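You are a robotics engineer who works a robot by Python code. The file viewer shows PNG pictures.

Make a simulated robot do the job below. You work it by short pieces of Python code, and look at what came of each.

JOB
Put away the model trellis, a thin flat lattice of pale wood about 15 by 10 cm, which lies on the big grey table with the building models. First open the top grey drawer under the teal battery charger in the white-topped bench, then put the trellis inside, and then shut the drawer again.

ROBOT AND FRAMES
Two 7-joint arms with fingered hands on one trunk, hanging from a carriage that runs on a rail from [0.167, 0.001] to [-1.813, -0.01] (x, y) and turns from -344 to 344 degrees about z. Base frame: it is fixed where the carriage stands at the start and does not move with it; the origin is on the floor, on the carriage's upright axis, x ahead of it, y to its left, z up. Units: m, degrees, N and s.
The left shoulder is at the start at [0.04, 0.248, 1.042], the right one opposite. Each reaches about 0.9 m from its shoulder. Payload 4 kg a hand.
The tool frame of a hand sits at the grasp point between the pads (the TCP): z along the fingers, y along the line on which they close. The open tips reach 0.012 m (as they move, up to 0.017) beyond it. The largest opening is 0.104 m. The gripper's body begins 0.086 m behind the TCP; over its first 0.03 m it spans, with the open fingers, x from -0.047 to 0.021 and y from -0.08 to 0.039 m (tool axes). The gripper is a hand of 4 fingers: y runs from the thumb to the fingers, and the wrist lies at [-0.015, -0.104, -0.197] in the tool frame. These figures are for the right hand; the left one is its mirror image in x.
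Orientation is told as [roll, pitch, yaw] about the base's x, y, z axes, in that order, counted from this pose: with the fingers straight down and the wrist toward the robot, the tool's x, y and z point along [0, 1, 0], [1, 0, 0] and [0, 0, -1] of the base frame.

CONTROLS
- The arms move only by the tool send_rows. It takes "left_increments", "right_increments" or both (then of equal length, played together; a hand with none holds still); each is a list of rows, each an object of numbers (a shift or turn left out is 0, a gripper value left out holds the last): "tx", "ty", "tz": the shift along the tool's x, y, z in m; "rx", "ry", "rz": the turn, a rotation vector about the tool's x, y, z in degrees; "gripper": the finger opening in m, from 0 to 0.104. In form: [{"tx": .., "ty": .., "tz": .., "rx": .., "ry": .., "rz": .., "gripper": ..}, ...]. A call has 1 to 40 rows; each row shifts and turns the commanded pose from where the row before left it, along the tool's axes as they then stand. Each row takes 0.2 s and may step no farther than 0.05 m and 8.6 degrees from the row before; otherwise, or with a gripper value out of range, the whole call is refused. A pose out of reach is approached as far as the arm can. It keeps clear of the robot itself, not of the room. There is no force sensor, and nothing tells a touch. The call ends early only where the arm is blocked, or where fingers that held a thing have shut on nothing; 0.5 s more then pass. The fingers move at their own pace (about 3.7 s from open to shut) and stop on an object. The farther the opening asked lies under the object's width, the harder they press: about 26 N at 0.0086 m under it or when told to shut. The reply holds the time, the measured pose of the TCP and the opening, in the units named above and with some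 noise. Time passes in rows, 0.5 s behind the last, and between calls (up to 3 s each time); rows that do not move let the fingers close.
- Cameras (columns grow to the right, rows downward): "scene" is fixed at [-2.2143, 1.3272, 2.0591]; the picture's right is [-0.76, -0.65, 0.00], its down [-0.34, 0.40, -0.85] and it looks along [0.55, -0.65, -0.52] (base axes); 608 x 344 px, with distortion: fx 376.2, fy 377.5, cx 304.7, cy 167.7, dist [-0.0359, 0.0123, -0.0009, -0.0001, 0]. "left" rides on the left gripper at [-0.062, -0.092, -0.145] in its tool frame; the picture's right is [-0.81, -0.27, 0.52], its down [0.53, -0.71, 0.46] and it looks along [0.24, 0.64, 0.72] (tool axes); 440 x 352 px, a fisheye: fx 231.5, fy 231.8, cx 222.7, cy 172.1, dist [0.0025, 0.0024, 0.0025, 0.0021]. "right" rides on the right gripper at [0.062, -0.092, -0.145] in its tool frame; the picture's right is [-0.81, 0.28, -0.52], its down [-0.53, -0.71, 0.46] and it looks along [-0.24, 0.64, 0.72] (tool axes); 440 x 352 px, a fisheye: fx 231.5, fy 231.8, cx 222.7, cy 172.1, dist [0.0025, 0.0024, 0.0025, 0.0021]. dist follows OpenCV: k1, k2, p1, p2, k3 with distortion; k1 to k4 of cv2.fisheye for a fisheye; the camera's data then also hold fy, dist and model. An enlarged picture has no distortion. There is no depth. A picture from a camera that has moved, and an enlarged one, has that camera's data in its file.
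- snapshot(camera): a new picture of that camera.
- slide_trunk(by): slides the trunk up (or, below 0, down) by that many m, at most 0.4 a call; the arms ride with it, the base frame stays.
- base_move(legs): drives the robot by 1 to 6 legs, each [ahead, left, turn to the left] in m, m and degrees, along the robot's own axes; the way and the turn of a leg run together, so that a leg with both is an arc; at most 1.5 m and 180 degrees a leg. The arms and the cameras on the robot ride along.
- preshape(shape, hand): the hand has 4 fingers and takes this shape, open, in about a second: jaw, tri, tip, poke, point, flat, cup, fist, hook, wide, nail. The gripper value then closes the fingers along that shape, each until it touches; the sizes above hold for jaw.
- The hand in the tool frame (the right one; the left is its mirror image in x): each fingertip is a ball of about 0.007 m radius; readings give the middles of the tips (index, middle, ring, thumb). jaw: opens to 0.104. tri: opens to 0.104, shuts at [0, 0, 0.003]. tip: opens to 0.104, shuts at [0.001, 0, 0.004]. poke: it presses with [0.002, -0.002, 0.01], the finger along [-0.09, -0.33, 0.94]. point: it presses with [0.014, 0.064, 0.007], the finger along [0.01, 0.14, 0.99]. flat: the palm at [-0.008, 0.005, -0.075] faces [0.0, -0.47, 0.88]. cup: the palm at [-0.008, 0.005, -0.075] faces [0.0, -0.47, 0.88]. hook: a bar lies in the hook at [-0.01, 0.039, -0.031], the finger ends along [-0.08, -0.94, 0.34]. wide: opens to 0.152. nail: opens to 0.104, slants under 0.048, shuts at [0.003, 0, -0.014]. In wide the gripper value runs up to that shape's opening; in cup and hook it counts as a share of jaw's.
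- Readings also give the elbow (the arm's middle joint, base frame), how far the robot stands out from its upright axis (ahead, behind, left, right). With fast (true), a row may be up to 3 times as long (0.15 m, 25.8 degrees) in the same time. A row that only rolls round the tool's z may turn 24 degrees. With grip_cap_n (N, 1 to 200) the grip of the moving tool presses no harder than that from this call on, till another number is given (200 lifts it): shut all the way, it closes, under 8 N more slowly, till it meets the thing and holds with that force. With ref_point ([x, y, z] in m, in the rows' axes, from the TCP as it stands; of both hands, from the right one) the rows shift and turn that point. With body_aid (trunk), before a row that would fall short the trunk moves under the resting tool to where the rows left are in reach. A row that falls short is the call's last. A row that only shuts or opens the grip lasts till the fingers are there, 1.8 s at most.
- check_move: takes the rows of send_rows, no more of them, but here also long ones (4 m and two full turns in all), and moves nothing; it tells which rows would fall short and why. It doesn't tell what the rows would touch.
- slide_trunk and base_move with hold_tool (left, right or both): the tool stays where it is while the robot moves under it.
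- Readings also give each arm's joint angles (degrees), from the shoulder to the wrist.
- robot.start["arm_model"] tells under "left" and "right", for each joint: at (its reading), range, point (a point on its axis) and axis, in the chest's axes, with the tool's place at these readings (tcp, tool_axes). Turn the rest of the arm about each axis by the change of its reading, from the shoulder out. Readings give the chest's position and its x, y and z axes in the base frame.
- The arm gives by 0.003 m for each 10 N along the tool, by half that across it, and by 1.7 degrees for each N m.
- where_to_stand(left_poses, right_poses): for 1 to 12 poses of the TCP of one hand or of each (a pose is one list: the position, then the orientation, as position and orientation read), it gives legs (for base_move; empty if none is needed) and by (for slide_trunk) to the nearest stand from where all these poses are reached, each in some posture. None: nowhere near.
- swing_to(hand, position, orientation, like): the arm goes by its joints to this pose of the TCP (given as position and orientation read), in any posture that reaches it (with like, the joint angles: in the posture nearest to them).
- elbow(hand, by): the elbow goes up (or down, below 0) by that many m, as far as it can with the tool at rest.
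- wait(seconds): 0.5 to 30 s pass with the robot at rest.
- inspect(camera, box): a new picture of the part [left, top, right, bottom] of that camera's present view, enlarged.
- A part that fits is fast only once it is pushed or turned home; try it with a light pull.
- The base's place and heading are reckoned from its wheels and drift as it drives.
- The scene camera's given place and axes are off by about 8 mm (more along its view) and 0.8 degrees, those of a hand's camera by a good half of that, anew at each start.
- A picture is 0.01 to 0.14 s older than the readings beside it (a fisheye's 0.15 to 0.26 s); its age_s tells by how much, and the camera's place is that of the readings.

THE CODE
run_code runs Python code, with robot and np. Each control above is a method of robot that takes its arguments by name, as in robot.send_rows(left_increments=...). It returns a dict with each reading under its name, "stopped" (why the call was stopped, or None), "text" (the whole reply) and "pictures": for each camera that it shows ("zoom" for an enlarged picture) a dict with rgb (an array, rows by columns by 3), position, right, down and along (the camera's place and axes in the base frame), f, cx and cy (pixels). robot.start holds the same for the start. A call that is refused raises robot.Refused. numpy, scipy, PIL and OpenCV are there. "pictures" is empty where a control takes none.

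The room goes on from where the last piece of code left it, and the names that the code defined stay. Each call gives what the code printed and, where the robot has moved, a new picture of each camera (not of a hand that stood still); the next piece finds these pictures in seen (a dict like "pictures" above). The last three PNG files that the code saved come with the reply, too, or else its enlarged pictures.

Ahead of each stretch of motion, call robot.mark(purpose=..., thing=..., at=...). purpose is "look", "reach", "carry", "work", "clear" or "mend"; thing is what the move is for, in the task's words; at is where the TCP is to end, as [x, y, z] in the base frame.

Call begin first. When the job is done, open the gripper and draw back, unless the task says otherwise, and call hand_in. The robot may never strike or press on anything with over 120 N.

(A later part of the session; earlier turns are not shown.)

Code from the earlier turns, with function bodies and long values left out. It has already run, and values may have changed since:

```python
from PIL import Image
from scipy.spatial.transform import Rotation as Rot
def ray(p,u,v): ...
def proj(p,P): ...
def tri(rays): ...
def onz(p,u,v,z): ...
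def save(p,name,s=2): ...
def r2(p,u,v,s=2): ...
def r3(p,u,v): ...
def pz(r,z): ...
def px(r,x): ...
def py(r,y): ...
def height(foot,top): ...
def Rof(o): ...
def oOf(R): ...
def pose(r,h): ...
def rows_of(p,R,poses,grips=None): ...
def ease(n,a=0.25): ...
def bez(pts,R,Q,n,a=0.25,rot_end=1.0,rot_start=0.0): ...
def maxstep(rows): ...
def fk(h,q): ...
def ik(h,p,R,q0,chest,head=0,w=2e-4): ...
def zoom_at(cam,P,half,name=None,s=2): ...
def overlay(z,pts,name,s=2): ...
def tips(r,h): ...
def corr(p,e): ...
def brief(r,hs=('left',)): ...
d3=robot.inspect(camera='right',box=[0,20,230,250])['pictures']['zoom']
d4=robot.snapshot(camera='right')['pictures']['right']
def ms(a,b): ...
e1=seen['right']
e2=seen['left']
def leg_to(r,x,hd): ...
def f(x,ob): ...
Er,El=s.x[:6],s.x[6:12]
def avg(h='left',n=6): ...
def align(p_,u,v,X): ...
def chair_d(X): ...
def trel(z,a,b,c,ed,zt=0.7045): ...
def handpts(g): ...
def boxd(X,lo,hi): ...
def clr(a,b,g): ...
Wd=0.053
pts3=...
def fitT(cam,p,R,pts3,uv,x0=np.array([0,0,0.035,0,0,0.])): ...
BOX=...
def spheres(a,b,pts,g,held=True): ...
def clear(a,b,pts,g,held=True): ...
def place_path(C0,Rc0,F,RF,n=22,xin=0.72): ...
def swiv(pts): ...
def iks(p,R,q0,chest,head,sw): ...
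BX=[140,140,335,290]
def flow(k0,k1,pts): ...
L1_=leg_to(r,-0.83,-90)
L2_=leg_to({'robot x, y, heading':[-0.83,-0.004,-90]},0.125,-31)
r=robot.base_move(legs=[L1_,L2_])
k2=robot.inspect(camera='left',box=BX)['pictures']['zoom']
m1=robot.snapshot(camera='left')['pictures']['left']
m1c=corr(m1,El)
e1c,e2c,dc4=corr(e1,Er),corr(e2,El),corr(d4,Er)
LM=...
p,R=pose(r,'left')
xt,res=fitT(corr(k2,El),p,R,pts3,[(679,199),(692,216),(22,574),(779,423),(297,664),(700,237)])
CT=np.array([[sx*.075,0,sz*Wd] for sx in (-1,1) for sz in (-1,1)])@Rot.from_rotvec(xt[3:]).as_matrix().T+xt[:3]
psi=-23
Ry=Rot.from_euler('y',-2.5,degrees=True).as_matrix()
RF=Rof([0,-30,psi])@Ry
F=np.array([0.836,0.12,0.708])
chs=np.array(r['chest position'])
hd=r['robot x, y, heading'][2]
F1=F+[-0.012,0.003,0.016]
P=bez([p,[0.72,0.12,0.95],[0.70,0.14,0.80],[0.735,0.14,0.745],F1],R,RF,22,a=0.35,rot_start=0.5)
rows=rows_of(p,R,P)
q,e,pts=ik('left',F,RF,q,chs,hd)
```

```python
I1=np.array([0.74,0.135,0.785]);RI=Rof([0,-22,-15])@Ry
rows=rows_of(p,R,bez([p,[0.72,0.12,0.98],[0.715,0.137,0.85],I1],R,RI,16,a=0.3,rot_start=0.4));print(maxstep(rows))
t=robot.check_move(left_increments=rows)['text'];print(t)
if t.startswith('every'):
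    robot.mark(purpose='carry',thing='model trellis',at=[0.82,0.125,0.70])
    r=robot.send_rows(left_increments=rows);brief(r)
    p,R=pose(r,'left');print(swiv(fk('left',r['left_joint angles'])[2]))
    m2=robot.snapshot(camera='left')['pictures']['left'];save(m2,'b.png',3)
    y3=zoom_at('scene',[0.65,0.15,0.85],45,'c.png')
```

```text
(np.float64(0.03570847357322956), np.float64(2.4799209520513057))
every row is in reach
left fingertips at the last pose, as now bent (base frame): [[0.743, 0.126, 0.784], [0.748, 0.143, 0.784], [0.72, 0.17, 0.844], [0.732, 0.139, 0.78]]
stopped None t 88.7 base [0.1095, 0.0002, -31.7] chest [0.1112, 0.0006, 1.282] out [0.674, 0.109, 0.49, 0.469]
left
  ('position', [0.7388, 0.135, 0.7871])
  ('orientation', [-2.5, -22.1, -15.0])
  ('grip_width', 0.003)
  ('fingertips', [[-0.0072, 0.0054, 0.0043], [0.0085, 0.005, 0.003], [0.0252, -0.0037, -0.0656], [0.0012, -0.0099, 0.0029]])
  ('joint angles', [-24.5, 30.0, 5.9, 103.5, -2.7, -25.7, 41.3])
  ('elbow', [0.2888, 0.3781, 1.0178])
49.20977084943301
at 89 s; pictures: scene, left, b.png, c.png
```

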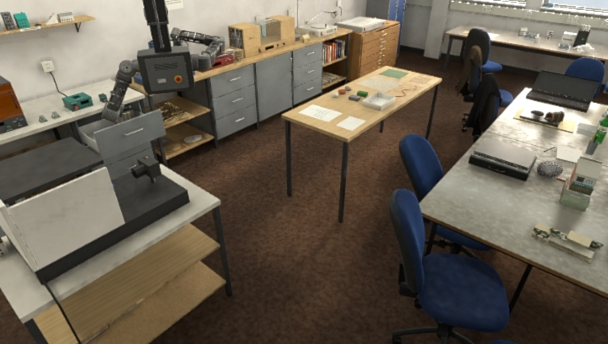

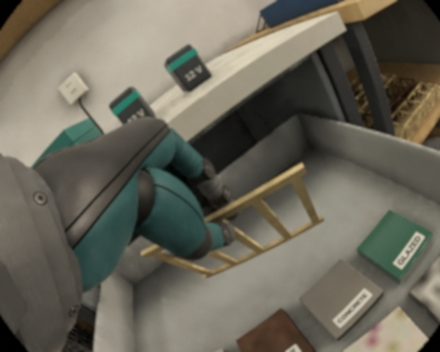

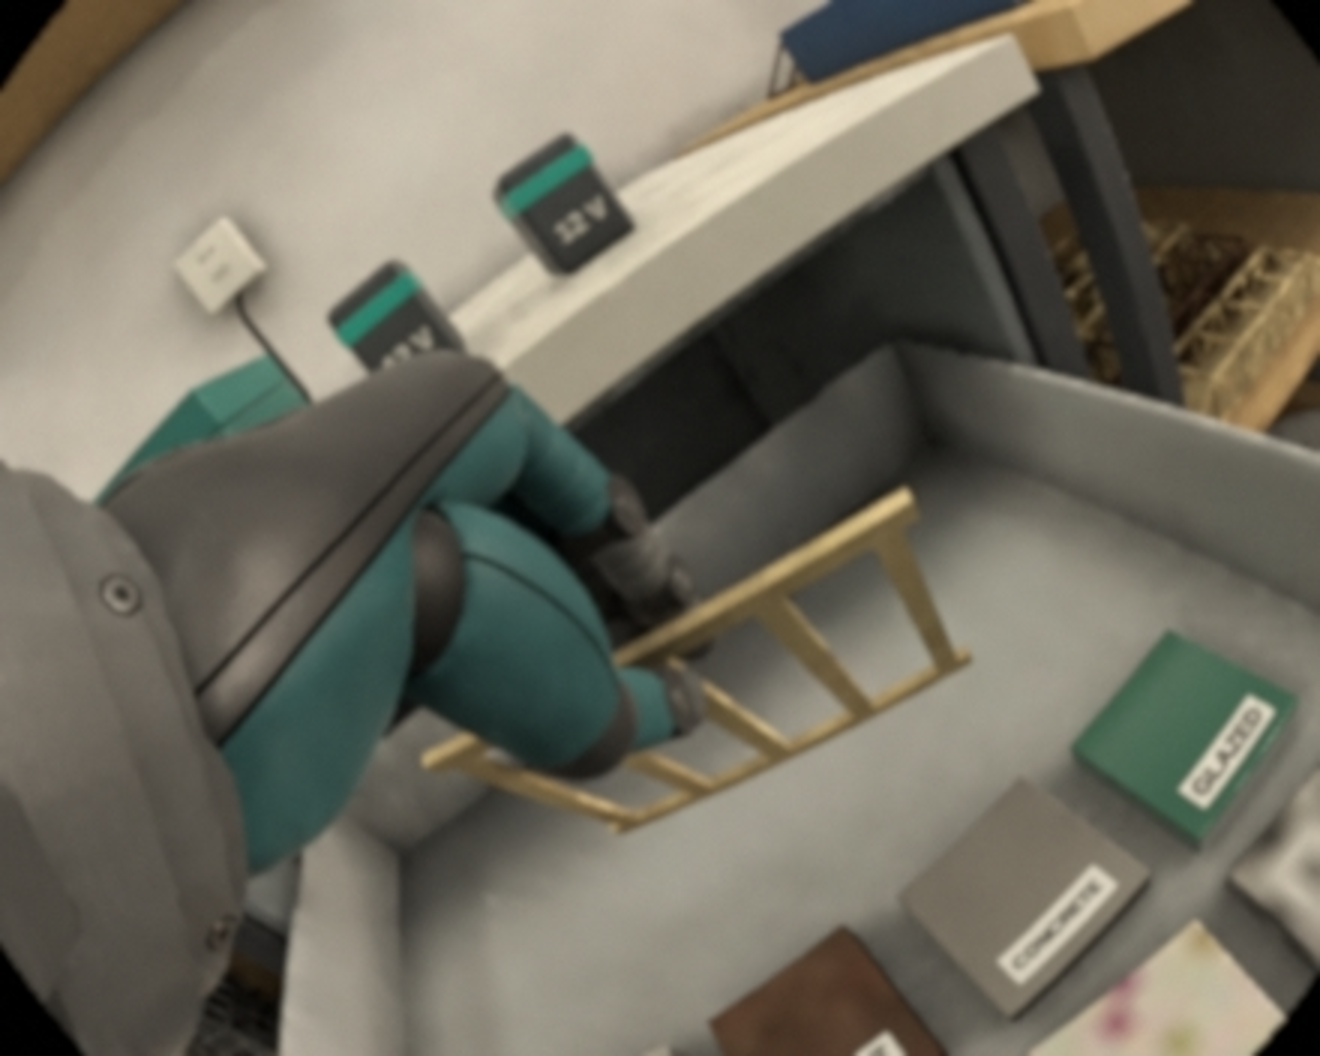

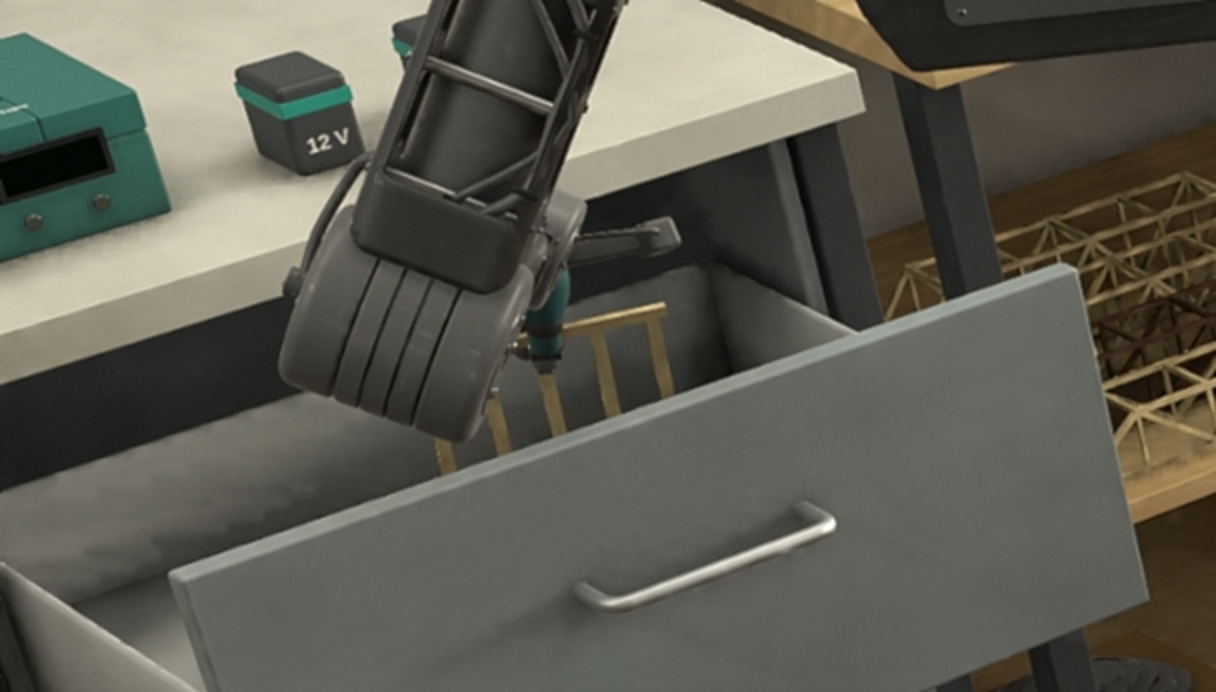

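```python
m2c=corr(m2,El)
for n,vs in (('greenBL',[(m2c,1073,746),(m1c,995,860),(dc4,352,545),(e2c,1011,566)]),('greenBR',[(m2c,1168,630),(m1c,1037,806),(e2c,1054,520),(dc4,436,592)]),('walnutBL',[(m2c,709,1021),(m1c,866,992),(dc4,164,411),(e2c,877,680)]),
  ('backL floor',[(m2c,400,858),(dc4,205,171)]),('bench corner',[(m2c,1012,33),(m1c,1004,563),(e1c,603,580),(e2c,1038,260)])):
    X,e=tri([r3(*v) for v in vs]);print(n,X,np.round(e,4))
print('edge',px(r3(m2c,700,222),.824),px(r3(m2c,760,287),.824))
print('floor at right wall',py(r3(m2c,1100,510),-.074),'left',py(r3(m2c,403,960),.414))
A=pz(r3(dc4,179,515),.638);print('tile',tri([(A,np.array([0,0,1.])),r3(dc4,179,531)])[0]-A)
q0=r['left_joint angles']
for sw in (50,75,90):
    q,e,pts=iks(p,R,q0,chs,hd,sw);print(sw,q.round(0),pts[3])
    for psi,pit,F in ((-15,-33,[.822,.128,.704]),(-15,-36,[.822,.128,.685]),(-25,-36,[.83,.128,.685])):
        RF=Rof([0,pit,psi])@Ry;F=np.array(F);q2=q
        for a,b in bez([p,F],R,RF,4): q2,e,pts=ik('left',a,b,q2,chs,hd)
        S_=spheres(F,RF,pts,0.05,False)
        print('   ',psi,pit,F,q2.round(0),round(swiv(pts)),[min((round(float(boxd(X,*BOX[k])-rr),3),n) for n,X,rr in S_) for k in ('front','top')])
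```

```text
greenBL [0.7247 0.0391 0.6357] [0.0017 0.0035 0.0026 0.0039]
greenBR [ 0.7286 -0.0288  0.6363] [0.0006 0.0021 0.0035 0.0012]
walnutBL [0.7273 0.2232 0.6318] [0.0016 0.0019 0.0024 0.0036]
backL floor [0.9805 0.4256 0.6121] [0.0007 0.0007]
bench corner [ 0.8273 -0.1459  0.8583] [0.0009 0.0043 0.0024 0.0034]
edge [0.824  0.037  0.8583] [0.824  0.031  0.8265]
floor at right wall [ 0.8102 -0.074   0.6321] left [0.8727 0.414  0.6203]
tile [-0.0007  0.0006 -0.0241]
50 [-25.  31.   6. 104.  -4. -26.  43.] [0.2883 0.3802 1.0169]
    -15 -33 [0.822 0.128 0.704] [ -4.  17.  10.  68. -15.   3.  36.] 30 [(-0.014, 'fore'), (0.032, 'palm')]
    -15 -36 [0.822 0.128 0.685] [ -1.  14.  14.  60. -17.  11.  32.] 24 [(-0.035, 'fore'), (0.052, 'palm')]
    -25 -36 [0.83  0.128 0.685] [ 1. 26. -1. 54. -9. 18. 37.] 45 [(-0.013, 'fore'), (0.049, 'palm')]
75 [-24.  51. -10. 104. -22. -31.  82.] [0.358  0.432  1.0789]
    -15 -33 [0.822 0.128 0.704] [ -4.  15.  13.  68. -54.   4.  71.] 25 [(-0.016, 'fore'), (0.032, 'palm')]
    -15 -36 [0.822 0.128 0.685] [  1.   7.  25.  60. -51.  15.  55.] 11 [(-0.037, 'fore'), (0.052, 'palm')]
    -25 -36 [0.83  0.128 0.685] [  2.  18.  13.  54. -42.  22.  56.] 29 [(-0.02, 'fore'), (0.049, 'palm')]
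90 [-18.  63. -24. 104. -28. -35. 101.] [0.4059 0.4422 1.1206]
    -15 -33 [0.822 0.128 0.704] [ -1.  41. -26.  68. -80. -22. 136.] 71 [(0.008, 'fore'), (0.032, 'palm')]
    -15 -36 [0.822 0.128 0.685] [  4.  40. -35.  60. -90. -29. 150.] 77 [(-0.008, 'fore'), (0.052, 'palm')]
    -25 -36 [0.83  0.128 0.685] [ 21.  49. -69.  54. -92. -36. 172.] 107 [(0.025, 'fore'), (0.049, 'palm')]
at 89 s; pictures: none, as the robot has not moved
```

```python
for h in (0.05,0.07,0.085):
    c2=chs+[0,0,h];q=q0
    for t_ in (.33,.66,1): q,e,pts=ik('left',p,R,q,chs+[0,0,h*t_],hd)
    print(h,q.round(0),round(swiv(pts)))
    for psi,pit,F in ((-20,-30,[.828,.128,.702]),(-20,-27,[.835,.125,.68]),(-26,-30,[.832,.128,.702]),(-26,-27,[.84,.125,.68])):
        RF=Rof([0,pit,psi])@Ry;F=np.array(F);q2=q
        for a,b in bez([p,F],R,RF,5): q2,e,pts=ik('left',a,b,q2,c2,hd)
        S_=spheres(F,RF,pts,0.05,False)
        print('   ',psi,pit,F,q2.round(0),round(e,3),round(swiv(pts)),[min((round(float(boxd(X,*BOX[k])-rr),3),n) for n,X,rr in S_) for k in ('front','top')])
n2=robot.inspect(camera='left',box=[320,255,410,345])['pictures']['zoom'];save(n2,'a.png',2)
n3=robot.inspect(camera='right',box=[0,195,60,255])['pictures']['zoom'];save(n3,'b.png',2)
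im=Image.fromarray(np.asarray(d3['rgb']).astype('uint8')).crop((120,240,330,390)).resize((1260,900),Image.BICUBIC);im.save('c.png')
```

```text
0.05 [-21.  26.   5.  94.  -7. -19.  41.] 45
    -20 -30 [0.828 0.128 0.702] [  4.  22.   1.  49. -11.  12.  36.] 0.0 39 [(0.019, 'fore'), (0.029, 'palm')]
    -20 -27 [0.835 0.125 0.68 ] [ 10.  23.  -3.  39. -10.  14.  37.] 0.0 40 [(0.025, 'fore'), (0.044, 'palm')]
    -26 -30 [0.832 0.128 0.702] [ 7. 28. -9. 44. -8. 18. 40.] 0.0 51 [(0.033, 'fore'), (0.025, 'palm')]
    -26 -27 [0.84  0.125 0.68 ] [ 15.  27. -14.  32.  -8.  21.  41.] 0.0 52 [(0.041, 'fore'), (0.041, 'palm')]
0.07 [-20.  24.   4.  90.  -8. -16.  40.] 44
    -20 -30 [0.828 0.128 0.702] [  8.  20.   2.  40. -12.  18.  34.] 0.0 36 [(0.026, 'fore'), (0.029, 'palm')]
    -20 -27 [0.835 0.125 0.68 ] [ 17.  20.  -2.  25. -12.  22.  34.] 0.0 35 [(0.036, 'fore'), (0.044, 'palm')]
    -26 -30 [0.832 0.128 0.702] [ 12.  25.  -8.  33. -11.  24.  39.] 0.0 47 [(0.04, 'fore'), (0.025, 'palm')]
    -26 -27 [0.84  0.125 0.68 ] [ 26.  22. -12.  11. -13.  31.  38.] 0.004 51 [(0.056, 'fore'), (0.041, 'palm')]
0.085 [-19.  22.   4.  87.  -9. -14.  40.] 42
    -20 -30 [0.828 0.128 0.702] [ 13.  19.   3.  31. -13.  23.  32.] 0.0 33 [(0.034, 'fore'), (0.029, 'palm')]
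    -20 -27 [0.835 0.125 0.68 ] [ 25.  19.   1.  10. -14.  29.  30.] 0.007 40 [(0.048, 'fore'), (0.044, 'palm')]
    -26 -30 [0.832 0.128 0.702] [ 20.  23.  -7.  18. -13.  32.  36.] 0.0 43 [(0.05, 'fore'), (0.025, 'palm')]
    -26 -27 [0.84  0.125 0.68 ] [ 25.  21.  -8.  10. -16.  31.  37.] 0.015 76 [(0.059, 'fore'), (0.041, 'palm')]
at 89 s; pictures: a.png, b.png, c.png
```

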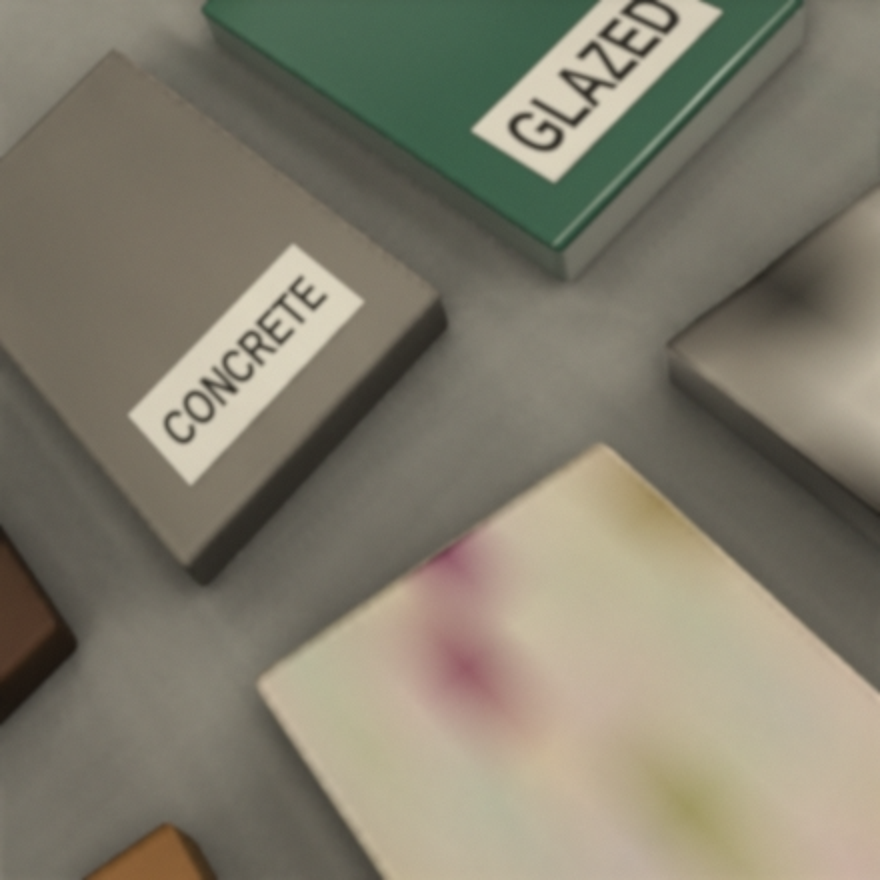

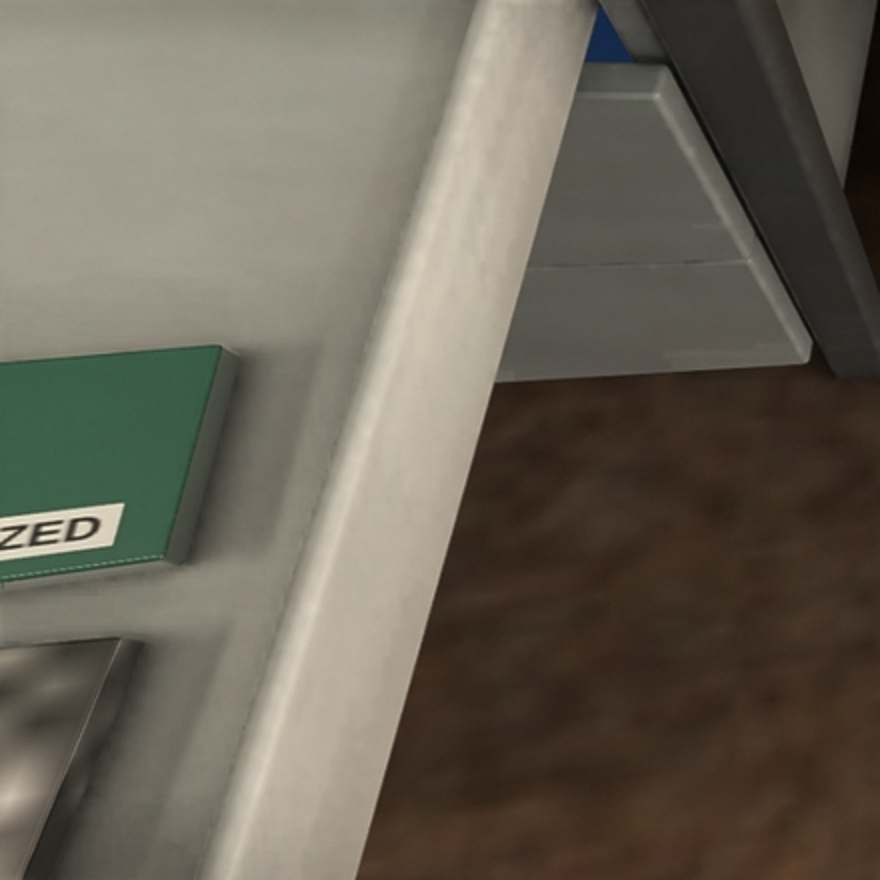

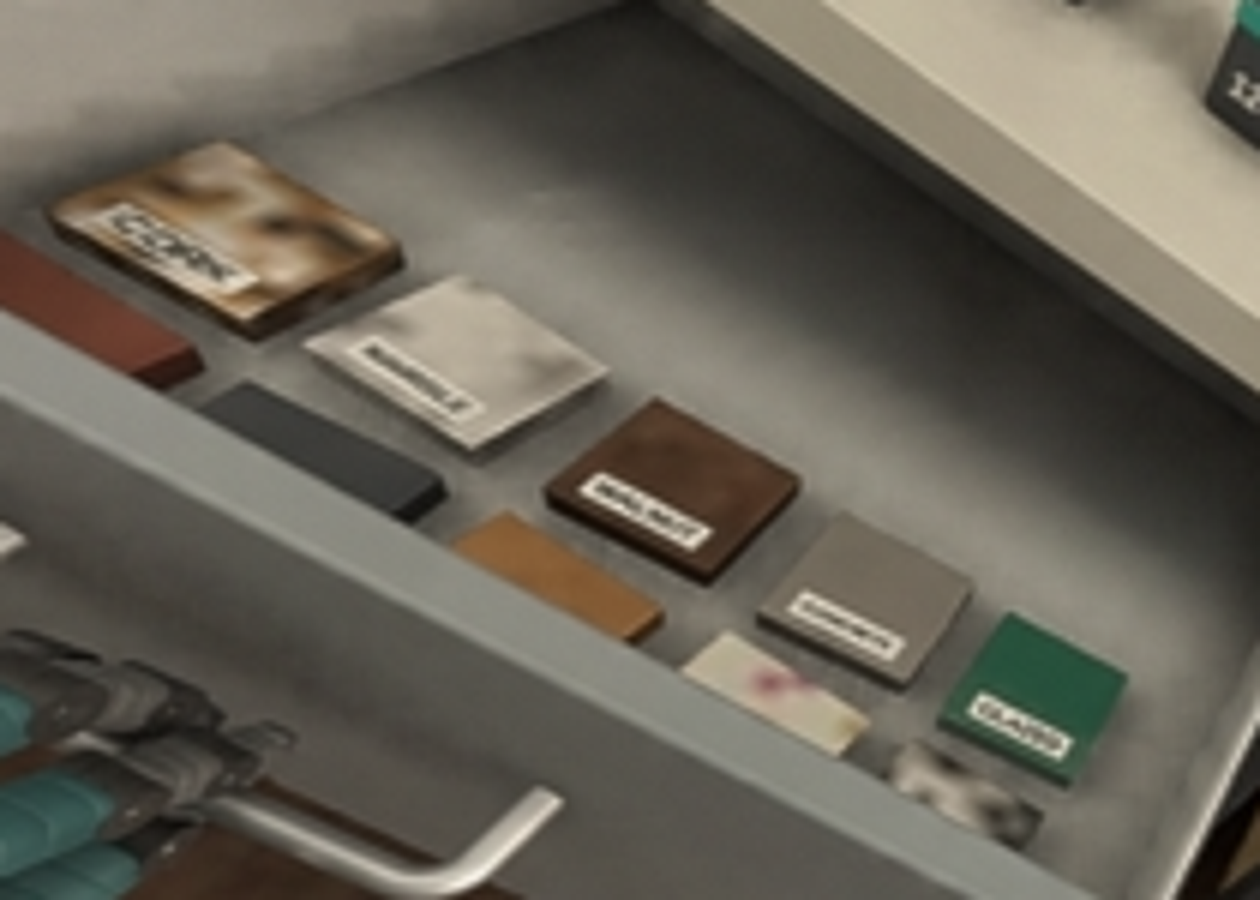

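```python
n2c=corr(n2,El);A=pz(r2(n2c,557,247),.635);th=(tri([(A,np.array([0,0,1.])),r2(n2c,567,284)])[0]-A)[2];zf=0.635+th;print('floor',zf)
assert 0.61<zf<0.63
BOX['floor']=([.54,-.09,.59],[.99,.435,zf])
psi=-26;RF=Rof([0,-30,psi])@Ry;F=np.array([0.832,0.128,0.]);F[2]=zf+0.002-(CT@RF.T)[:,2].min();print(F,CT@RF.T+F)
robot.mark(purpose='carry',thing='model trellis',at=F.tolist())
r=robot.slide_trunk(by=0.055,hold_tool='left');brief(r)
p,R=pose(r,'left');chs=np.array(r['chest position'])
P=bez([p,[0.755,0.135,0.73],F+[-0.03,0,0.008],F],R,RF,10,a=0.35,rot_end=0.8);q=r['left_joint angles'];cs=[]
for a,b in P:
    q,e,pts=ik('left',a,b,q,chs,hd);cs.append(clear(a,b,pts,0.004))
print(cs)
rows=rows_of(p,R,P);t=robot.check_move(left_increments=rows)['text'];print(t)
if t.startswith('every') and min(cs)[0]>0.018:
    r=robot.send_rows(left_increments=rows);brief(r)
    p,R=pose(r,'left');chs=np.array(r['chest position']);Cz=Rot.from_euler('z',hd,degrees=True).as_matrix();pts=fk('left',r['left_joint angles'])[2]@Cz.T+chs
    print([min((round(float(boxd(X,*BOX[k])-rr),3),n) for n,X,rr in spheres(p,R,pts,0.004)) for k in BOX])
    k3=robot.inspect(camera='left',box=BX)['pictures']['zoom'];save(k3,'a.png',2);y3=zoom_at('scene',[0.65,0.15,0.85],45,'c.png')
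```

```text
floor 0.619162019345684
[0.832  0.128  0.7012] [[0.791  0.0668 0.7135]
 [0.8378 0.044  0.6212]
 [0.8567 0.2016 0.7136]
 [0.9036 0.1788 0.6213]]
stopped None t 90.2 base [0.1095, 0.0002, -31.7] chest [0.1116, 0.0003, 1.3366] out [0.674, 0.1, 0.491, 0.469]
left
  ('position', [0.7393, 0.1352, 0.7841])
  ('orientation', [-2.5, -22.1, -15.0])
  ('grip_width', 0.003)
  ('fingertips', [[-0.0072, 0.0054, 0.0043], [0.0085, 0.005, 0.003], [0.0252, -0.0037, -0.0656], [0.0012, -0.0099, 0.0029]])
  ('joint angles', [-20.8, 25.9, 3.9, 92.9, -8.1, -18.0, 42.3])
  ('elbow', [0.2865, 0.3501, 1.053])
[(0.05, 'wrist', 'front'), (0.041, 'wrist', 'front'), (0.029, 'wrist', 'front'), (0.022, 'wrist', 'front'), (0.022, 'fore', 'front'), (0.019, 'fore', 'front'), (0.021, 'fore', 'front'), (0.025, 'fore', 'front'), (0.026, 'palm', 'top'), (0.026, 'palm', 'top')]
every row is in reach
left fingertips at the last pose, as now bent (base frame): [[0.833, 0.119, 0.702], [0.841, 0.134, 0.702], [0.812, 0.169, 0.757], [0.825, 0.133, 0.696]]
stopped None t 92.6 base [0.1095, 0.0002, -31.7] chest [0.1117, 0.0004, 1.3367] out [0.674, 0.094, 0.55, 0.468]
left
  ('position', [0.8324, 0.1285, 0.7033])
  ('orientation', [-2.6, -29.8, -26.3])
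  ('grip_width', 0.003)
  ('fingertips', [[-0.0072, 0.0054, 0.0043], [0.0085, 0.005, 0.003], [0.0252, -0.0037, -0.0656], [0.0012, -0.0099, 0.0029]])
  ('joint angles', [7.9, 27.6, -9.0, 42.7, -10.1, 18.8, 41.4])
  ('elbow', [0.4123, 0.2783, 1.0521])
[(0.037, 'fore'), (0.024, 'palm'), (0.092, 'finger'), (0.153, 'wrist'), (0.118, 'trellis'), (0.066, 'trellis'), (0.002, 'trellis')]
at 93 s; pictures: scene, right, left, a.png, c.png
```

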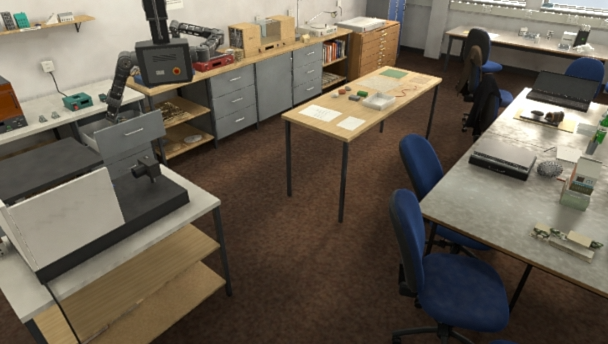

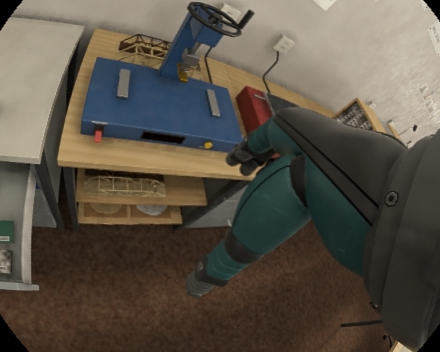

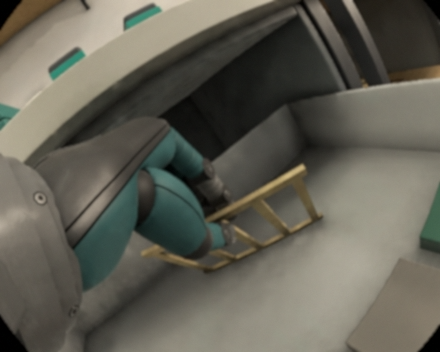

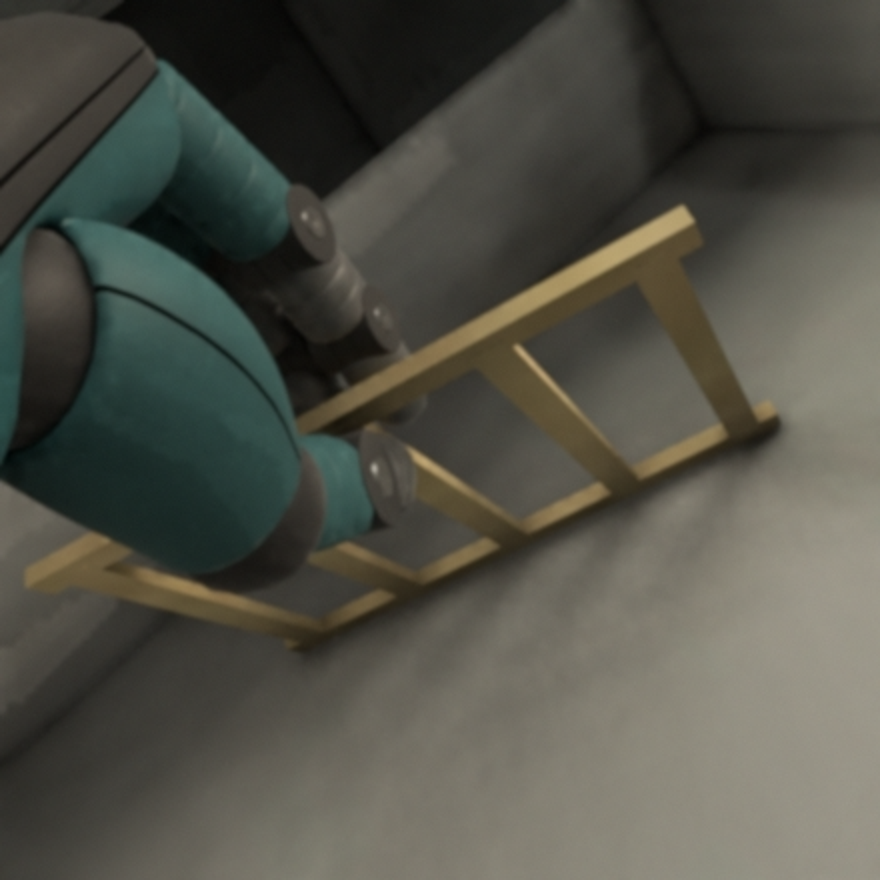

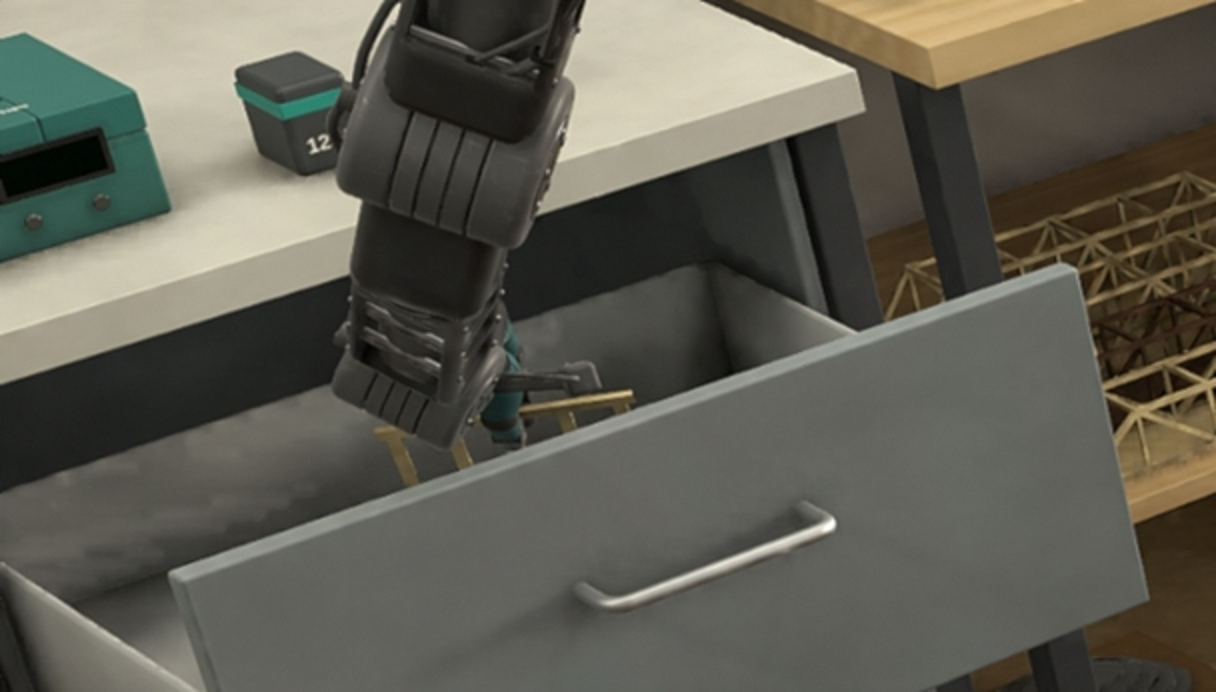

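```python
zf=0.624;BOX['floor']=([.54,-.09,.59],[.99,.435,zf])
fw=Rof([0,0,psi])[:,1];E=(CT@R.T+p)[[1,3]].mean(0);E[2]=zf;print(E)
def thumb_rel(a,b,g):
    X=a+b@[0,-g/2-.008,.003]-E;return np.array([-X@fw,X[2]])
b0=thumb_rel(p,R,0.003);print(b0)
n=16;ss=ease(n,0.25);gs=[];P=[]
ctrl=np.array([b0,[0.078,0.05],[0.085,0.012],[0.122,0.016]])
for i,s_ in enumerate(ss):
    g=min(0.085,0.008+0.0055*i);b=Rof([0,-30+5*s_,psi])@Ry
    c=((1-s_)**3*ctrl[0]+3*(1-s_)**2*s_*ctrl[1]+3*(1-s_)*s_**2*ctrl[2]+s_**3*ctrl[3])
    lat=(p+R@[0,-.0095,.003]-E);lat=lat-fw*(lat@fw);lat[2]=0
    a=E+lat-fw*c[0]+[0,0,c[1]]-b@[0,-g/2-.008,.003];P.append((a,b));gs.append(g)
q=r['left_joint angles'];cs=[]
for (a,b),g in zip(P,gs):
    q,e,pts=ik('left',a,b,q,chs,hd);S_=spheres(a,b,pts,g,False)
    cs.append([min(round(float(boxd(X,*BOX[k])-rr),3) for n_,X,rr in S_) for k in ('front','top','tiles','floor')]);print(a,round(g,3),q.round(0),round(e,3),cs[-1])
rows=rows_of(F,RF,P,gs);t=robot.check_move(left_increments=rows)['text'];print(t)
if t.startswith('every') and np.array(cs)[:,:3].min()>0.014:
    robot.mark(purpose='carry',thing='model trellis',at=P[-1][0].tolist())
    r=robot.send_rows(left_increments=rows);brief(r)
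    m3=robot.snapshot(camera='left')['pictures']['left'];save(m3,'b.png',3)
```

```text
[0.8707 0.1117 0.624 ]
[0.0485 0.072 ]
[0.8327 0.1284 0.7032] 0.008 [  8.  27.  -8.  43. -10.  19.  41.] 0.0 [0.036, 0.024, 0.091, 0.061]
[0.8319 0.1288 0.7017] 0.013 [  8.  27.  -9.  42. -10.  19.  41.] 0.0 [0.035, 0.025, 0.087, 0.058]
[0.83   0.1297 0.6987] 0.019 [  8.  27.  -9.  42. -10.  19.  41.] 0.0 [0.033, 0.028, 0.082, 0.054]
[0.8274 0.131  0.6941] 0.025 [  8.  27.  -9.  41. -10.  19.  41.] 0.0 [0.031, 0.033, 0.075, 0.048]
[0.8251 0.1321 0.6893] 0.03 [  9.  27.  -9.  40. -10.  20.  41.] 0.0 [0.028, 0.038, 0.068, 0.042]
[0.8231 0.133  0.6845] 0.035 [  9.  26.  -9.  38. -10.  21.  41.] 0.0 [0.026, 0.043, 0.061, 0.036]
[0.8213 0.1339 0.6798] 0.041 [ 10.  26.  -9.  36. -11.  21.  40.] 0.0 [0.024, 0.047, 0.055, 0.03]
[0.8195 0.1348 0.6753] 0.046 [ 11.  26. -10.  35. -11.  22.  40.] 0.0 [0.022, 0.052, 0.05, 0.025]
[0.8176 0.1357 0.6713] 0.052 [ 11.  26. -10.  34. -11.  22.  40.] 0.0 [0.021, 0.056, 0.045, 0.02]
[0.8155 0.1368 0.6678] 0.057 [ 11.  25. -10.  33. -11.  23.  40.] 0.0 [0.019, 0.059, 0.04, 0.015]
[0.813  0.138  0.6651] 0.063 [ 11.  25. -10.  32. -11.  23.  40.] 0.0 [0.017, 0.062, 0.036, 0.011]
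[0.81   0.1394 0.6632] 0.069 [ 11.  26. -10.  33. -11.  22.  41.] 0.0 [0.015, 0.065, 0.031, 0.009]
[0.8065 0.1412 0.6624] 0.074 [ 10.  26. -10.  34. -11.  21.  41.] 0.0 [0.013, 0.066, 0.026, 0.007]
[0.8037 0.1425 0.6628] 0.079 [  9.  26. -10.  36. -11.  20.  41.] 0.0 [0.012, 0.067, 0.022, 0.006]
[0.8023 0.1432 0.6639] 0.085 [  8.  27. -11.  38. -11.  20.  42.] 0.0 [0.012, 0.066, 0.019, 0.006]
[0.8003 0.1442 0.6641] 0.085 [  7.  27. -10.  39. -11.  19.  42.] 0.0 [0.01, 0.067, 0.017, 0.007]
every row is in reach
left fingertips at the last pose, as now bent (base frame): [[0.802, 0.135, 0.664], [0.809, 0.15, 0.665], [0.784, 0.183, 0.723], [0.793, 0.149, 0.659]]
at 93 s; pictures: scene
```

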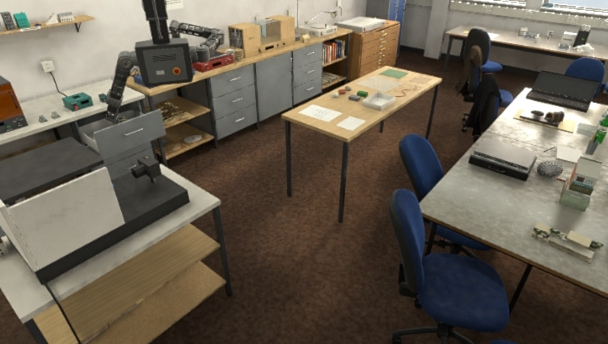

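```python
gs=[];P=[]
for i,s_ in enumerate(ss):
    g=min(0.075,0.008+0.0048*i);b=Rof([0,-30+13*s_,psi])@Ry
    c=((1-s_)**3*ctrl[0]+3*(1-s_)**2*s_*ctrl[1]+3*(1-s_)*s_**2*ctrl[2]+s_**3*ctrl[3])
    a=E+lat-fw*c[0]+[0,0,c[1]]-b@[0,-g/2-.008,.003];P.append((a,b));gs.append(g)
q=r['left_joint angles'];cs=[]
for (a,b),g in zip(P,gs):
    q,e,pts=ik('left',a,b,q,chs,hd);S_=spheres(a,b,pts,g,False)
    cs.append([min(round(float(boxd(X,*BOX[k])-rr),3) for n_,X,rr in S_) for k in ('front','top','tiles','floor')])
print(np.array(cs).min(0),q.round(0))
rows=rows_of(F,RF,P,gs);t=robot.check_move(left_increments=rows)['text'];print(t)
if t.startswith('every') and np.array(cs)[:,:3].min()>0.014:
    robot.mark(purpose='carry',thing='model trellis',at=P[-1][0].tolist())
    r=robot.send_rows(left_increments=rows);brief(r)
    m3=robot.snapshot(camera='left')['pictures']['left'];save(m3,'b.png',3)
```

```text
[0.032 0.024 0.018 0.006] [ 10.  32. -24.  41. -11.  10.  54.]
every row is in reach
left fingertips at the last pose, as now bent (base frame): [[0.8, 0.136, 0.655], [0.807, 0.151, 0.656], [0.79, 0.181, 0.718], [0.791, 0.151, 0.653]]
stopped None t 96.2 base [0.1095, 0.0002, -31.7] chest [0.1117, 0.0004, 1.3366] out [0.674, 0.094, 0.55, 0.469]
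left
  ('position', [0.7993, 0.1463, 0.6593])
  ('orientation', [-2.3, -17.0, -26.2])
  ('grip_width', 0.0741)
  ('fingertips', [[-0.0091, 0.0442, 0.0039], [0.0084, 0.0441, 0.0038], [0.0252, -0.0077, -0.0559], [0.001, -0.0448, 0.0032]])
  ('joint angles', [9.7, 32.6, -24.2, 41.4, -10.4, 10.0, 54.4])
  ('elbow', [0.4272, 0.2901, 1.0654])
at 96 s; pictures: scene, left, b.png
```

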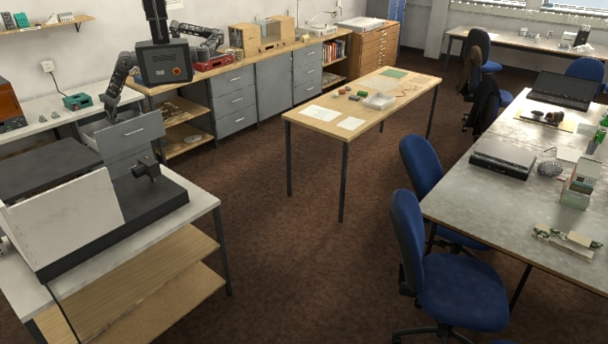

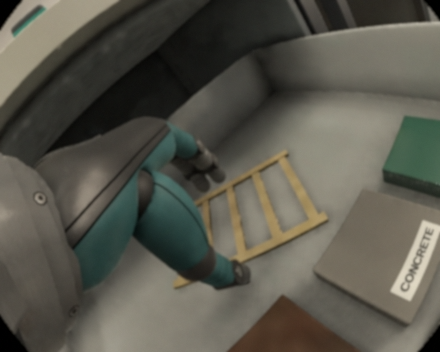

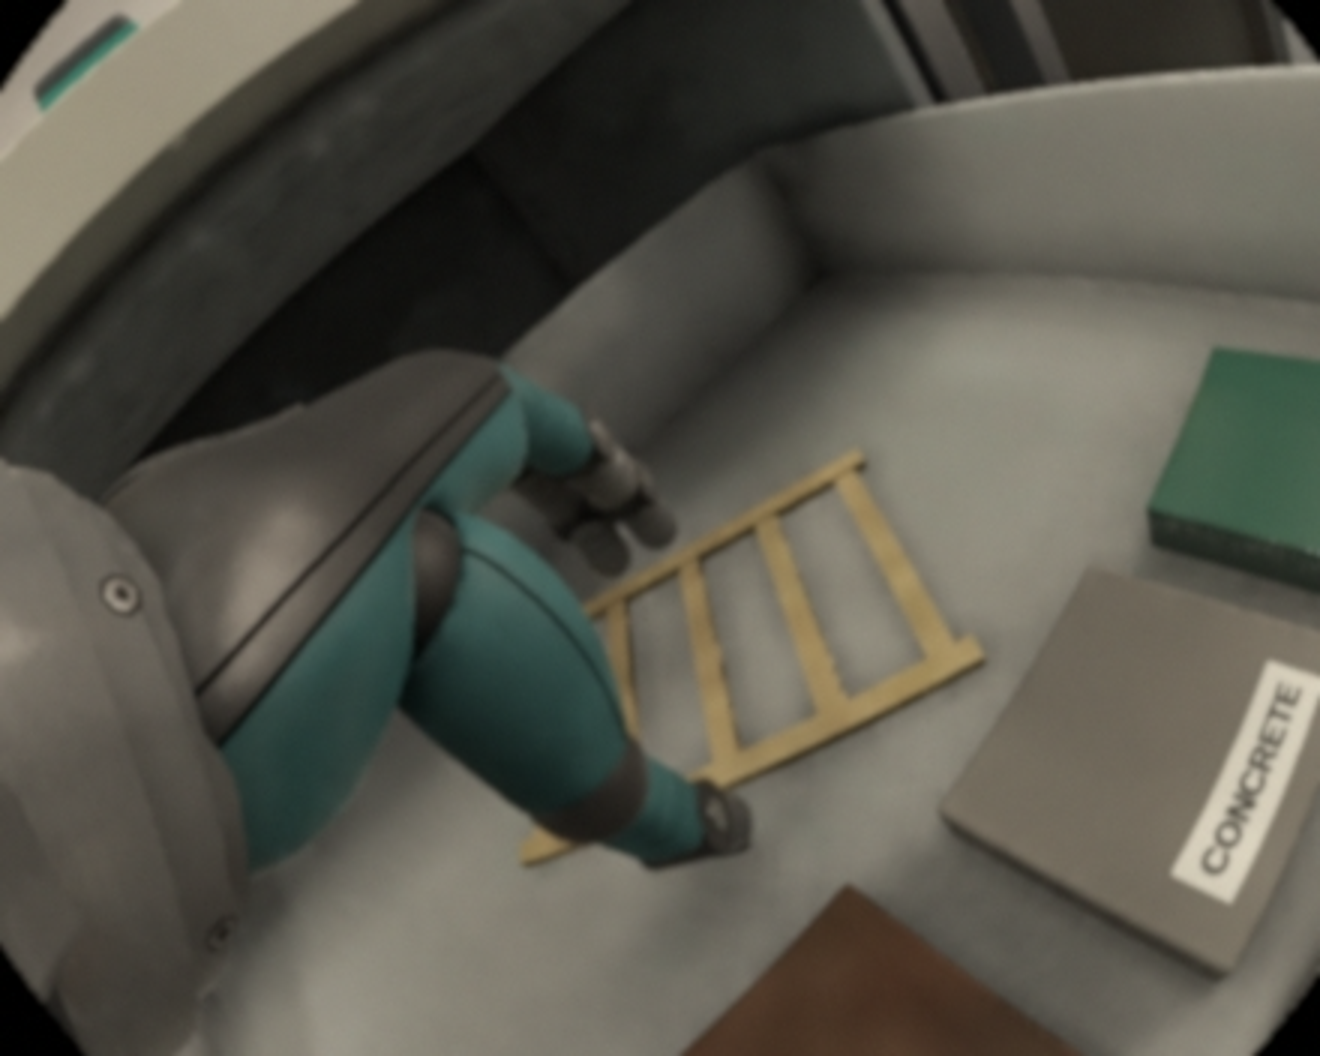

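```python
m3c=corr(m3,El);C=np.array([pz(r3(m3c,*q),zf+.004) for q in ((860,450),(986,656),(524,867))]);print(C,np.linalg.norm(C[1]-C[2]),np.linalg.norm(C[1]-C[0]))
from scipy.interpolate import CubicSpline, PchipInterpolator
def spl(W,O,n,a=0.15):
    W=np.array(W,float);u=np.r_[0,np.cumsum(np.linalg.norm(np.diff(W,axis=0),axis=1))];u/=u[-1]
    cs_=CubicSpline(u,W,bc_type='natural');co=PchipInterpolator(u,np.array(O,float))
    return [(cs_(s_),Rof(co(s_))) for s_ in ease(n,a)]
p,R=pose(r,'left');BOX['handle']=([.482,.093,.722],[.523,.246,.736])
S0=np.array([0.49,0.29,0.735]);RS=Rof([0,-48,0])
P=spl([p,[0.765,0.15,0.73],[0.71,0.17,0.83],[0.60,0.21,0.885],[0.48,0.26,0.865],[0.445,0.285,0.785],S0],[oOf(R),[-1,-15,-24],[0,-13,-20],[0,-18,-12],[0,-30,-5],[0,-44,0],[0,-48,0]],24)
gs=[float(np.clip(0.074-0.005*(i-2),0.0,0.074)) for i in range(24)];gs=[g if g>0.014 else 0.0 for g in gs]
q=r['left_joint angles']
for (a,b),g in zip(P,gs):
    q,e,pts=ik('left',a,b,q,chs,hd);print(a,round(g,3),q.round(0),round(e,3),pts[3].round(2),clear(a,b,pts,g+0.01,False))
rows=rows_of(p,R,P,gs);print(maxstep(rows))
S1=np.array([0.84,0.29,0.735])
print(robot.check_move(left_increments=rows+rows_of(S0,RS,[(S1,RS)]))['text'])
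for a,b in bez([S0,S1],RS,RS,6):
    q,e,pts=ik('left',a,b,q,chs,hd);print(a,q.round(0),round(e,3),pts[3].round(2),min((round(float(boxd(X,*BOX['top'])-rr),3),n_) for n_,X,rr in spheres(a,b,pts,0,False)))
```

```text
[[0.8378 0.0418 0.628 ]
 [0.7456 0.0912 0.628 ]
 [0.8134 0.2213 0.628 ]] 0.14669088222586205 0.10459558139971378
[0.7956 0.1465 0.6667] 0.074 [  7.  34. -24.  47. -10.   7.  55.] 0.0 [0.42 0.31 1.07] (0.013, 'finger', 'tiles')
[0.7884 0.147  0.6811] 0.074 [  3.  37. -23.  55.  -9.   2.  56.] 0.0 [0.41 0.33 1.07] (0.017, 'finger', 'tiles')
[0.7777 0.148  0.7028] 0.074 [ -2.  41. -22.  66.  -7.  -4.  57.] 0.0 [0.4  0.35 1.08] (0.036, 'finger', 'tiles')
[0.7655 0.1499 0.7289] 0.069 [ -8.  44. -20.  76.  -6. -11.  59.] 0.0 [0.39 0.38 1.1 ] (0.026, 'palm', 'top')
[0.7538 0.153  0.7555] 0.064 [-13.  48. -17.  84.  -5. -16.  60.] 0.0 [0.38 0.4  1.11] (0.032, 'palm', 'top')
[0.7416 0.1574 0.7817] 0.059 [-18.  51. -14.  92.  -4. -21.  62.] 0.0 [0.38 0.42 1.13] (0.036, 'finger', 'top')
[0.7279 0.1629 0.8063] 0.054 [-24.  54. -10.  99.  -3. -25.  63.] 0.0 [0.37 0.44 1.15] (0.046, 'finger', 'top')
[0.7115 0.1694 0.8283] 0.049 [-31.  55.  -4. 106.  -3. -29.  65.] 0.0 [0.36 0.45 1.16] (0.064, 'finger', 'top')
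[0.6917 0.1768 0.8466] 0.044 [-39.  54.   2. 112.  -4. -31.  67.] 0.0 [0.34 0.46 1.17] (0.085, 'finger', 'top')
[0.6687 0.1851 0.8613] 0.039 [-46.  51.   8. 118.  -8. -33.  67.] 0.0 [0.31 0.47 1.18] (0.09, 'finger', 'front')
[0.6433 0.1941 0.8727] 0.034 [-52.  46.  12. 123. -12. -34.  68.] 0.0 [0.27 0.47 1.18] (0.075, 'finger', 'front')
[0.6164 0.2039 0.8812] 0.029 [-57.  39.  15. 127. -17. -33.  68.] 0.0 [0.23 0.47 1.18] (0.061, 'finger', 'front')
[0.5887 0.2143 0.8871] 0.024 [-62.  32.  17. 130. -23. -30.  69.] 0.0 [0.18 0.46 1.18] (0.052, 'finger', 'front')
[0.5609 0.2253 0.89  ] 0.019 [-66.  23.  17. 132. -31. -25.  70.] 0.0 [0.13 0.44 1.19] (0.05, 'finger', 'front')
[0.5338 0.2364 0.8887] 0.0 [-66.   7.  20. 132. -27. -15.  55.] 0.0 [0.06 0.38 1.18] (0.051, 'finger', 'front')
[0.5079 0.2475 0.8819] 0.0 [-66.  -7.  23. 130.  -2.  -4.  23.] 0.0 [0.02 0.32 1.18] (0.049, 'finger', 'front')
[0.484  0.2581 0.8683] 0.0 [-66. -14.  24. 126. -28.   7.  45.] 0.0 [0.   0.28 1.18] (0.048, 'finger', 'front')
[0.4631 0.2681 0.8471] 0.0 [-63. -22.  28. 119. -28.  19.  40.] 0.0 [-0.    0.23  1.17] (0.047, 'finger', 'front')
[0.4482 0.2767 0.8209] 0.0 [-60. -23.  29. 110. -14.  29.  25.] 0.0 [0.   0.23 1.16] (0.053, 'finger', 'front')
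[0.4435 0.2833 0.7939] 0.0 [-54. -23.  32. 100. -11.  39.  21.] 0.0 [0.02 0.22 1.14] (0.058, 'finger', 'front')
[0.4525 0.2873 0.7697] 0.0 [-49. -21.  34.  91. -10.  44.  19.] 0.0 [0.04 0.22 1.11] (0.047, 'finger', 'handle')
[0.4691 0.289  0.7519] 0.0 [-44. -18.  35.  85.  -9.  46.  18.] 0.0 [0.06 0.22 1.09] (0.033, 'finger', 'front')
[0.4827 0.2897 0.7406] 0.0 [-41. -17.  36.  81.  -9.  47.  17.] 0.0 [0.08 0.23 1.08] (0.02, 'finger', 'front')
[0.49  0.29  0.735] 0.0 [-40. -16.  36.  80.  -9.  48.  17.] 0.0 [0.08 0.23 1.08] (0.012, 'finger', 'front')
(np.float64(0.03139549093865247), np.float64(5.519411125233117))
left hand would fall short: row 18, 19, 20, 21, 22, 23, 24, 25 (row 18: the arm would meet the robot's body; short by 0.033 m and 5.0 degrees; another posture of the arm reaches the last pose; with body_aid the robot looks for a place from which the rows are in reach)
left fingertips at the last pose, as now bent (base frame): [[0.872, 0.281, 0.762], [0.872, 0.298, 0.762], [0.793, 0.315, 0.765], [0.811, 0.291, 0.697]]
[0.5241 0.29   0.735 ] [-37. -14.  36.  79.  -9.  44.  17.] 0.0 [0.1  0.23 1.07] (0.293, 'finger')
[0.5945 0.29   0.735 ] [-30.  -9.  37.  77.  -9.  38.  17.] 0.0 [0.14 0.24 1.04] (0.225, 'finger')
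[0.665 0.29  0.735] [-22.  -3.  37.  71.  -9.  34.  17.] 0.0 [0.19 0.24 1.03] (0.159, 'finger')
[0.7355 0.29   0.735 ] [-13.   3.  37.  63.  -9.  32.  17.] 0.0 [0.26 0.25 1.02] (0.097, 'finger')
[0.8059 0.29   0.735 ] [-2. 10. 36. 49. -9. 33. 17.] 0.0 [0.33 0.25 1.02] (0.04, 'palm')
[0.84  0.29  0.735] [  5.  14.  35.  39. -10.  35.  16.] 0.0 [0.37 0.25 1.03] (0.013, 'palm')
at 96 s; pictures: scene
```

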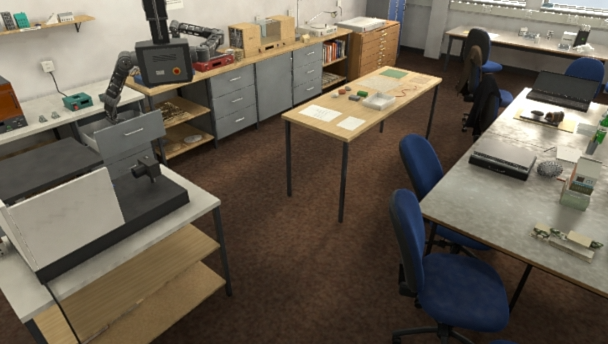

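```python
plans={}
for yy,yaw,pit in ((0.025,-20,-35),(0.025,-30,-30),(0.025,-10,-30),(0.29,-20,-25)):
    S0=np.array([0.488,yy,0.74]);RS=Rof([0,pit,yaw]);m_=lambda t:0.15+(yy-0.15)*t
    P=spl([p,[0.765,0.148,0.73],[0.71,m_(.1),0.83],[0.60,m_(.45),0.88],[0.495,m_(.85),0.86],[0.466,m_(1),0.79],S0],[oOf(R),[-1,-15,-25],[0,-13,-24],[0,-13,(yaw-24)/2],[0,-18,yaw],[0,pit+5,yaw],[0,pit,yaw]],22)
    rows=rows_of(p,R,P,gs[:22]);S1=np.array([0.836,yy,0.725]);RS1=Rof([0,-48,yaw]);P2=bez([S0,S1],RS,RS1,14)
    q=r['left_joint angles'];cs=[];el=[]
    for (a,b),g in zip(P,gs):
        q,e,pts=ik('left',a,b,q,chs,hd);cs.append(clear(a,b,pts,g+0.005,False));el.append(q)
    print(yy,yaw,pit,min(cs[2:-2]),np.min(el,0).round(0),np.max(el,0).round(0),q.round(0),pts[3].round(2))
    for a,b in P2: q,e,pts=ik('left',a,b,q,chs,hd)
    print('   end',q.round(0),round(e,3),min((round(float(boxd(X,*BOX['top'])-rr),3),n_) for n_,X,rr in spheres(a,b,pts,0,False)))
    print('  ',robot.check_move(left_increments=rows+rows_of(S0,RS,P2))['text'].split('\n')[0]);plans[yy,yaw,pit]=(rows,S0,RS)
```

```text
0.025 -20 -35 (0.025, 'finger', 'front') [-45.  25. -34.  47. -95. -51.  55.] [  7.  57.  -4. 134.  -2.   7. 121.] [-32.  25. -34.  95. -95. -49. 121.] [0.22 0.37 1.07]
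   end [  21.   22.  -45.   30. -114.  -45.  169.] 0.0 (0.018, 'palm')
   every row is in reach
0.025 -30 -30 (0.022, 'finger', 'front') [-47.  24. -26.  47. -96. -43.  55.] [  7.  57.  -4. 133.  -2.   7. 117.] [-36.  26. -26.  99. -96. -33. 117.] [0.22 0.38 1.08]
   end [ 29.  32. -82.  36. -90. -50. 172.] 0.014 (0.017, 'palm')
   every row is in reach
0.025 -10 -30 (0.024, 'finger', 'front') [-41.  21. -34.  47. -83. -59.  55.] [  7.  57.  -5. 133.  -2.   7. 111.] [-31.  21. -34.  97. -83. -55. 111.] [0.21 0.35 1.06]
   end [  20.   18.  -41.   31. -103.  -47.  156.] 0.0 (0.021, 'palm')
   every row is in reach
0.29 -20 -25 (0.022, 'finger', 'front') [ -66.  -13.  -24.   47.  -10.  -35. -109.] [  7.  59.  41. 130. 111.   7.  67.] [ -44.  -13.   41.   97.  111.  -35. -109.] [0.07 0.25 1.09]
   end [  17.   26.   52.   10.  125.  -58. -146.] 0.01 (0.018, 'palm')
   left hand would fall short: row 35, 36 (row 35: the arm is stretched; short by 0.006 m and 0.0 degrees; the last pose is in reach with the trunk moved by -0.1 m; with body_aid the robot looks for a place from which the rows are in reach)
at 96 s; pictures: scene
```

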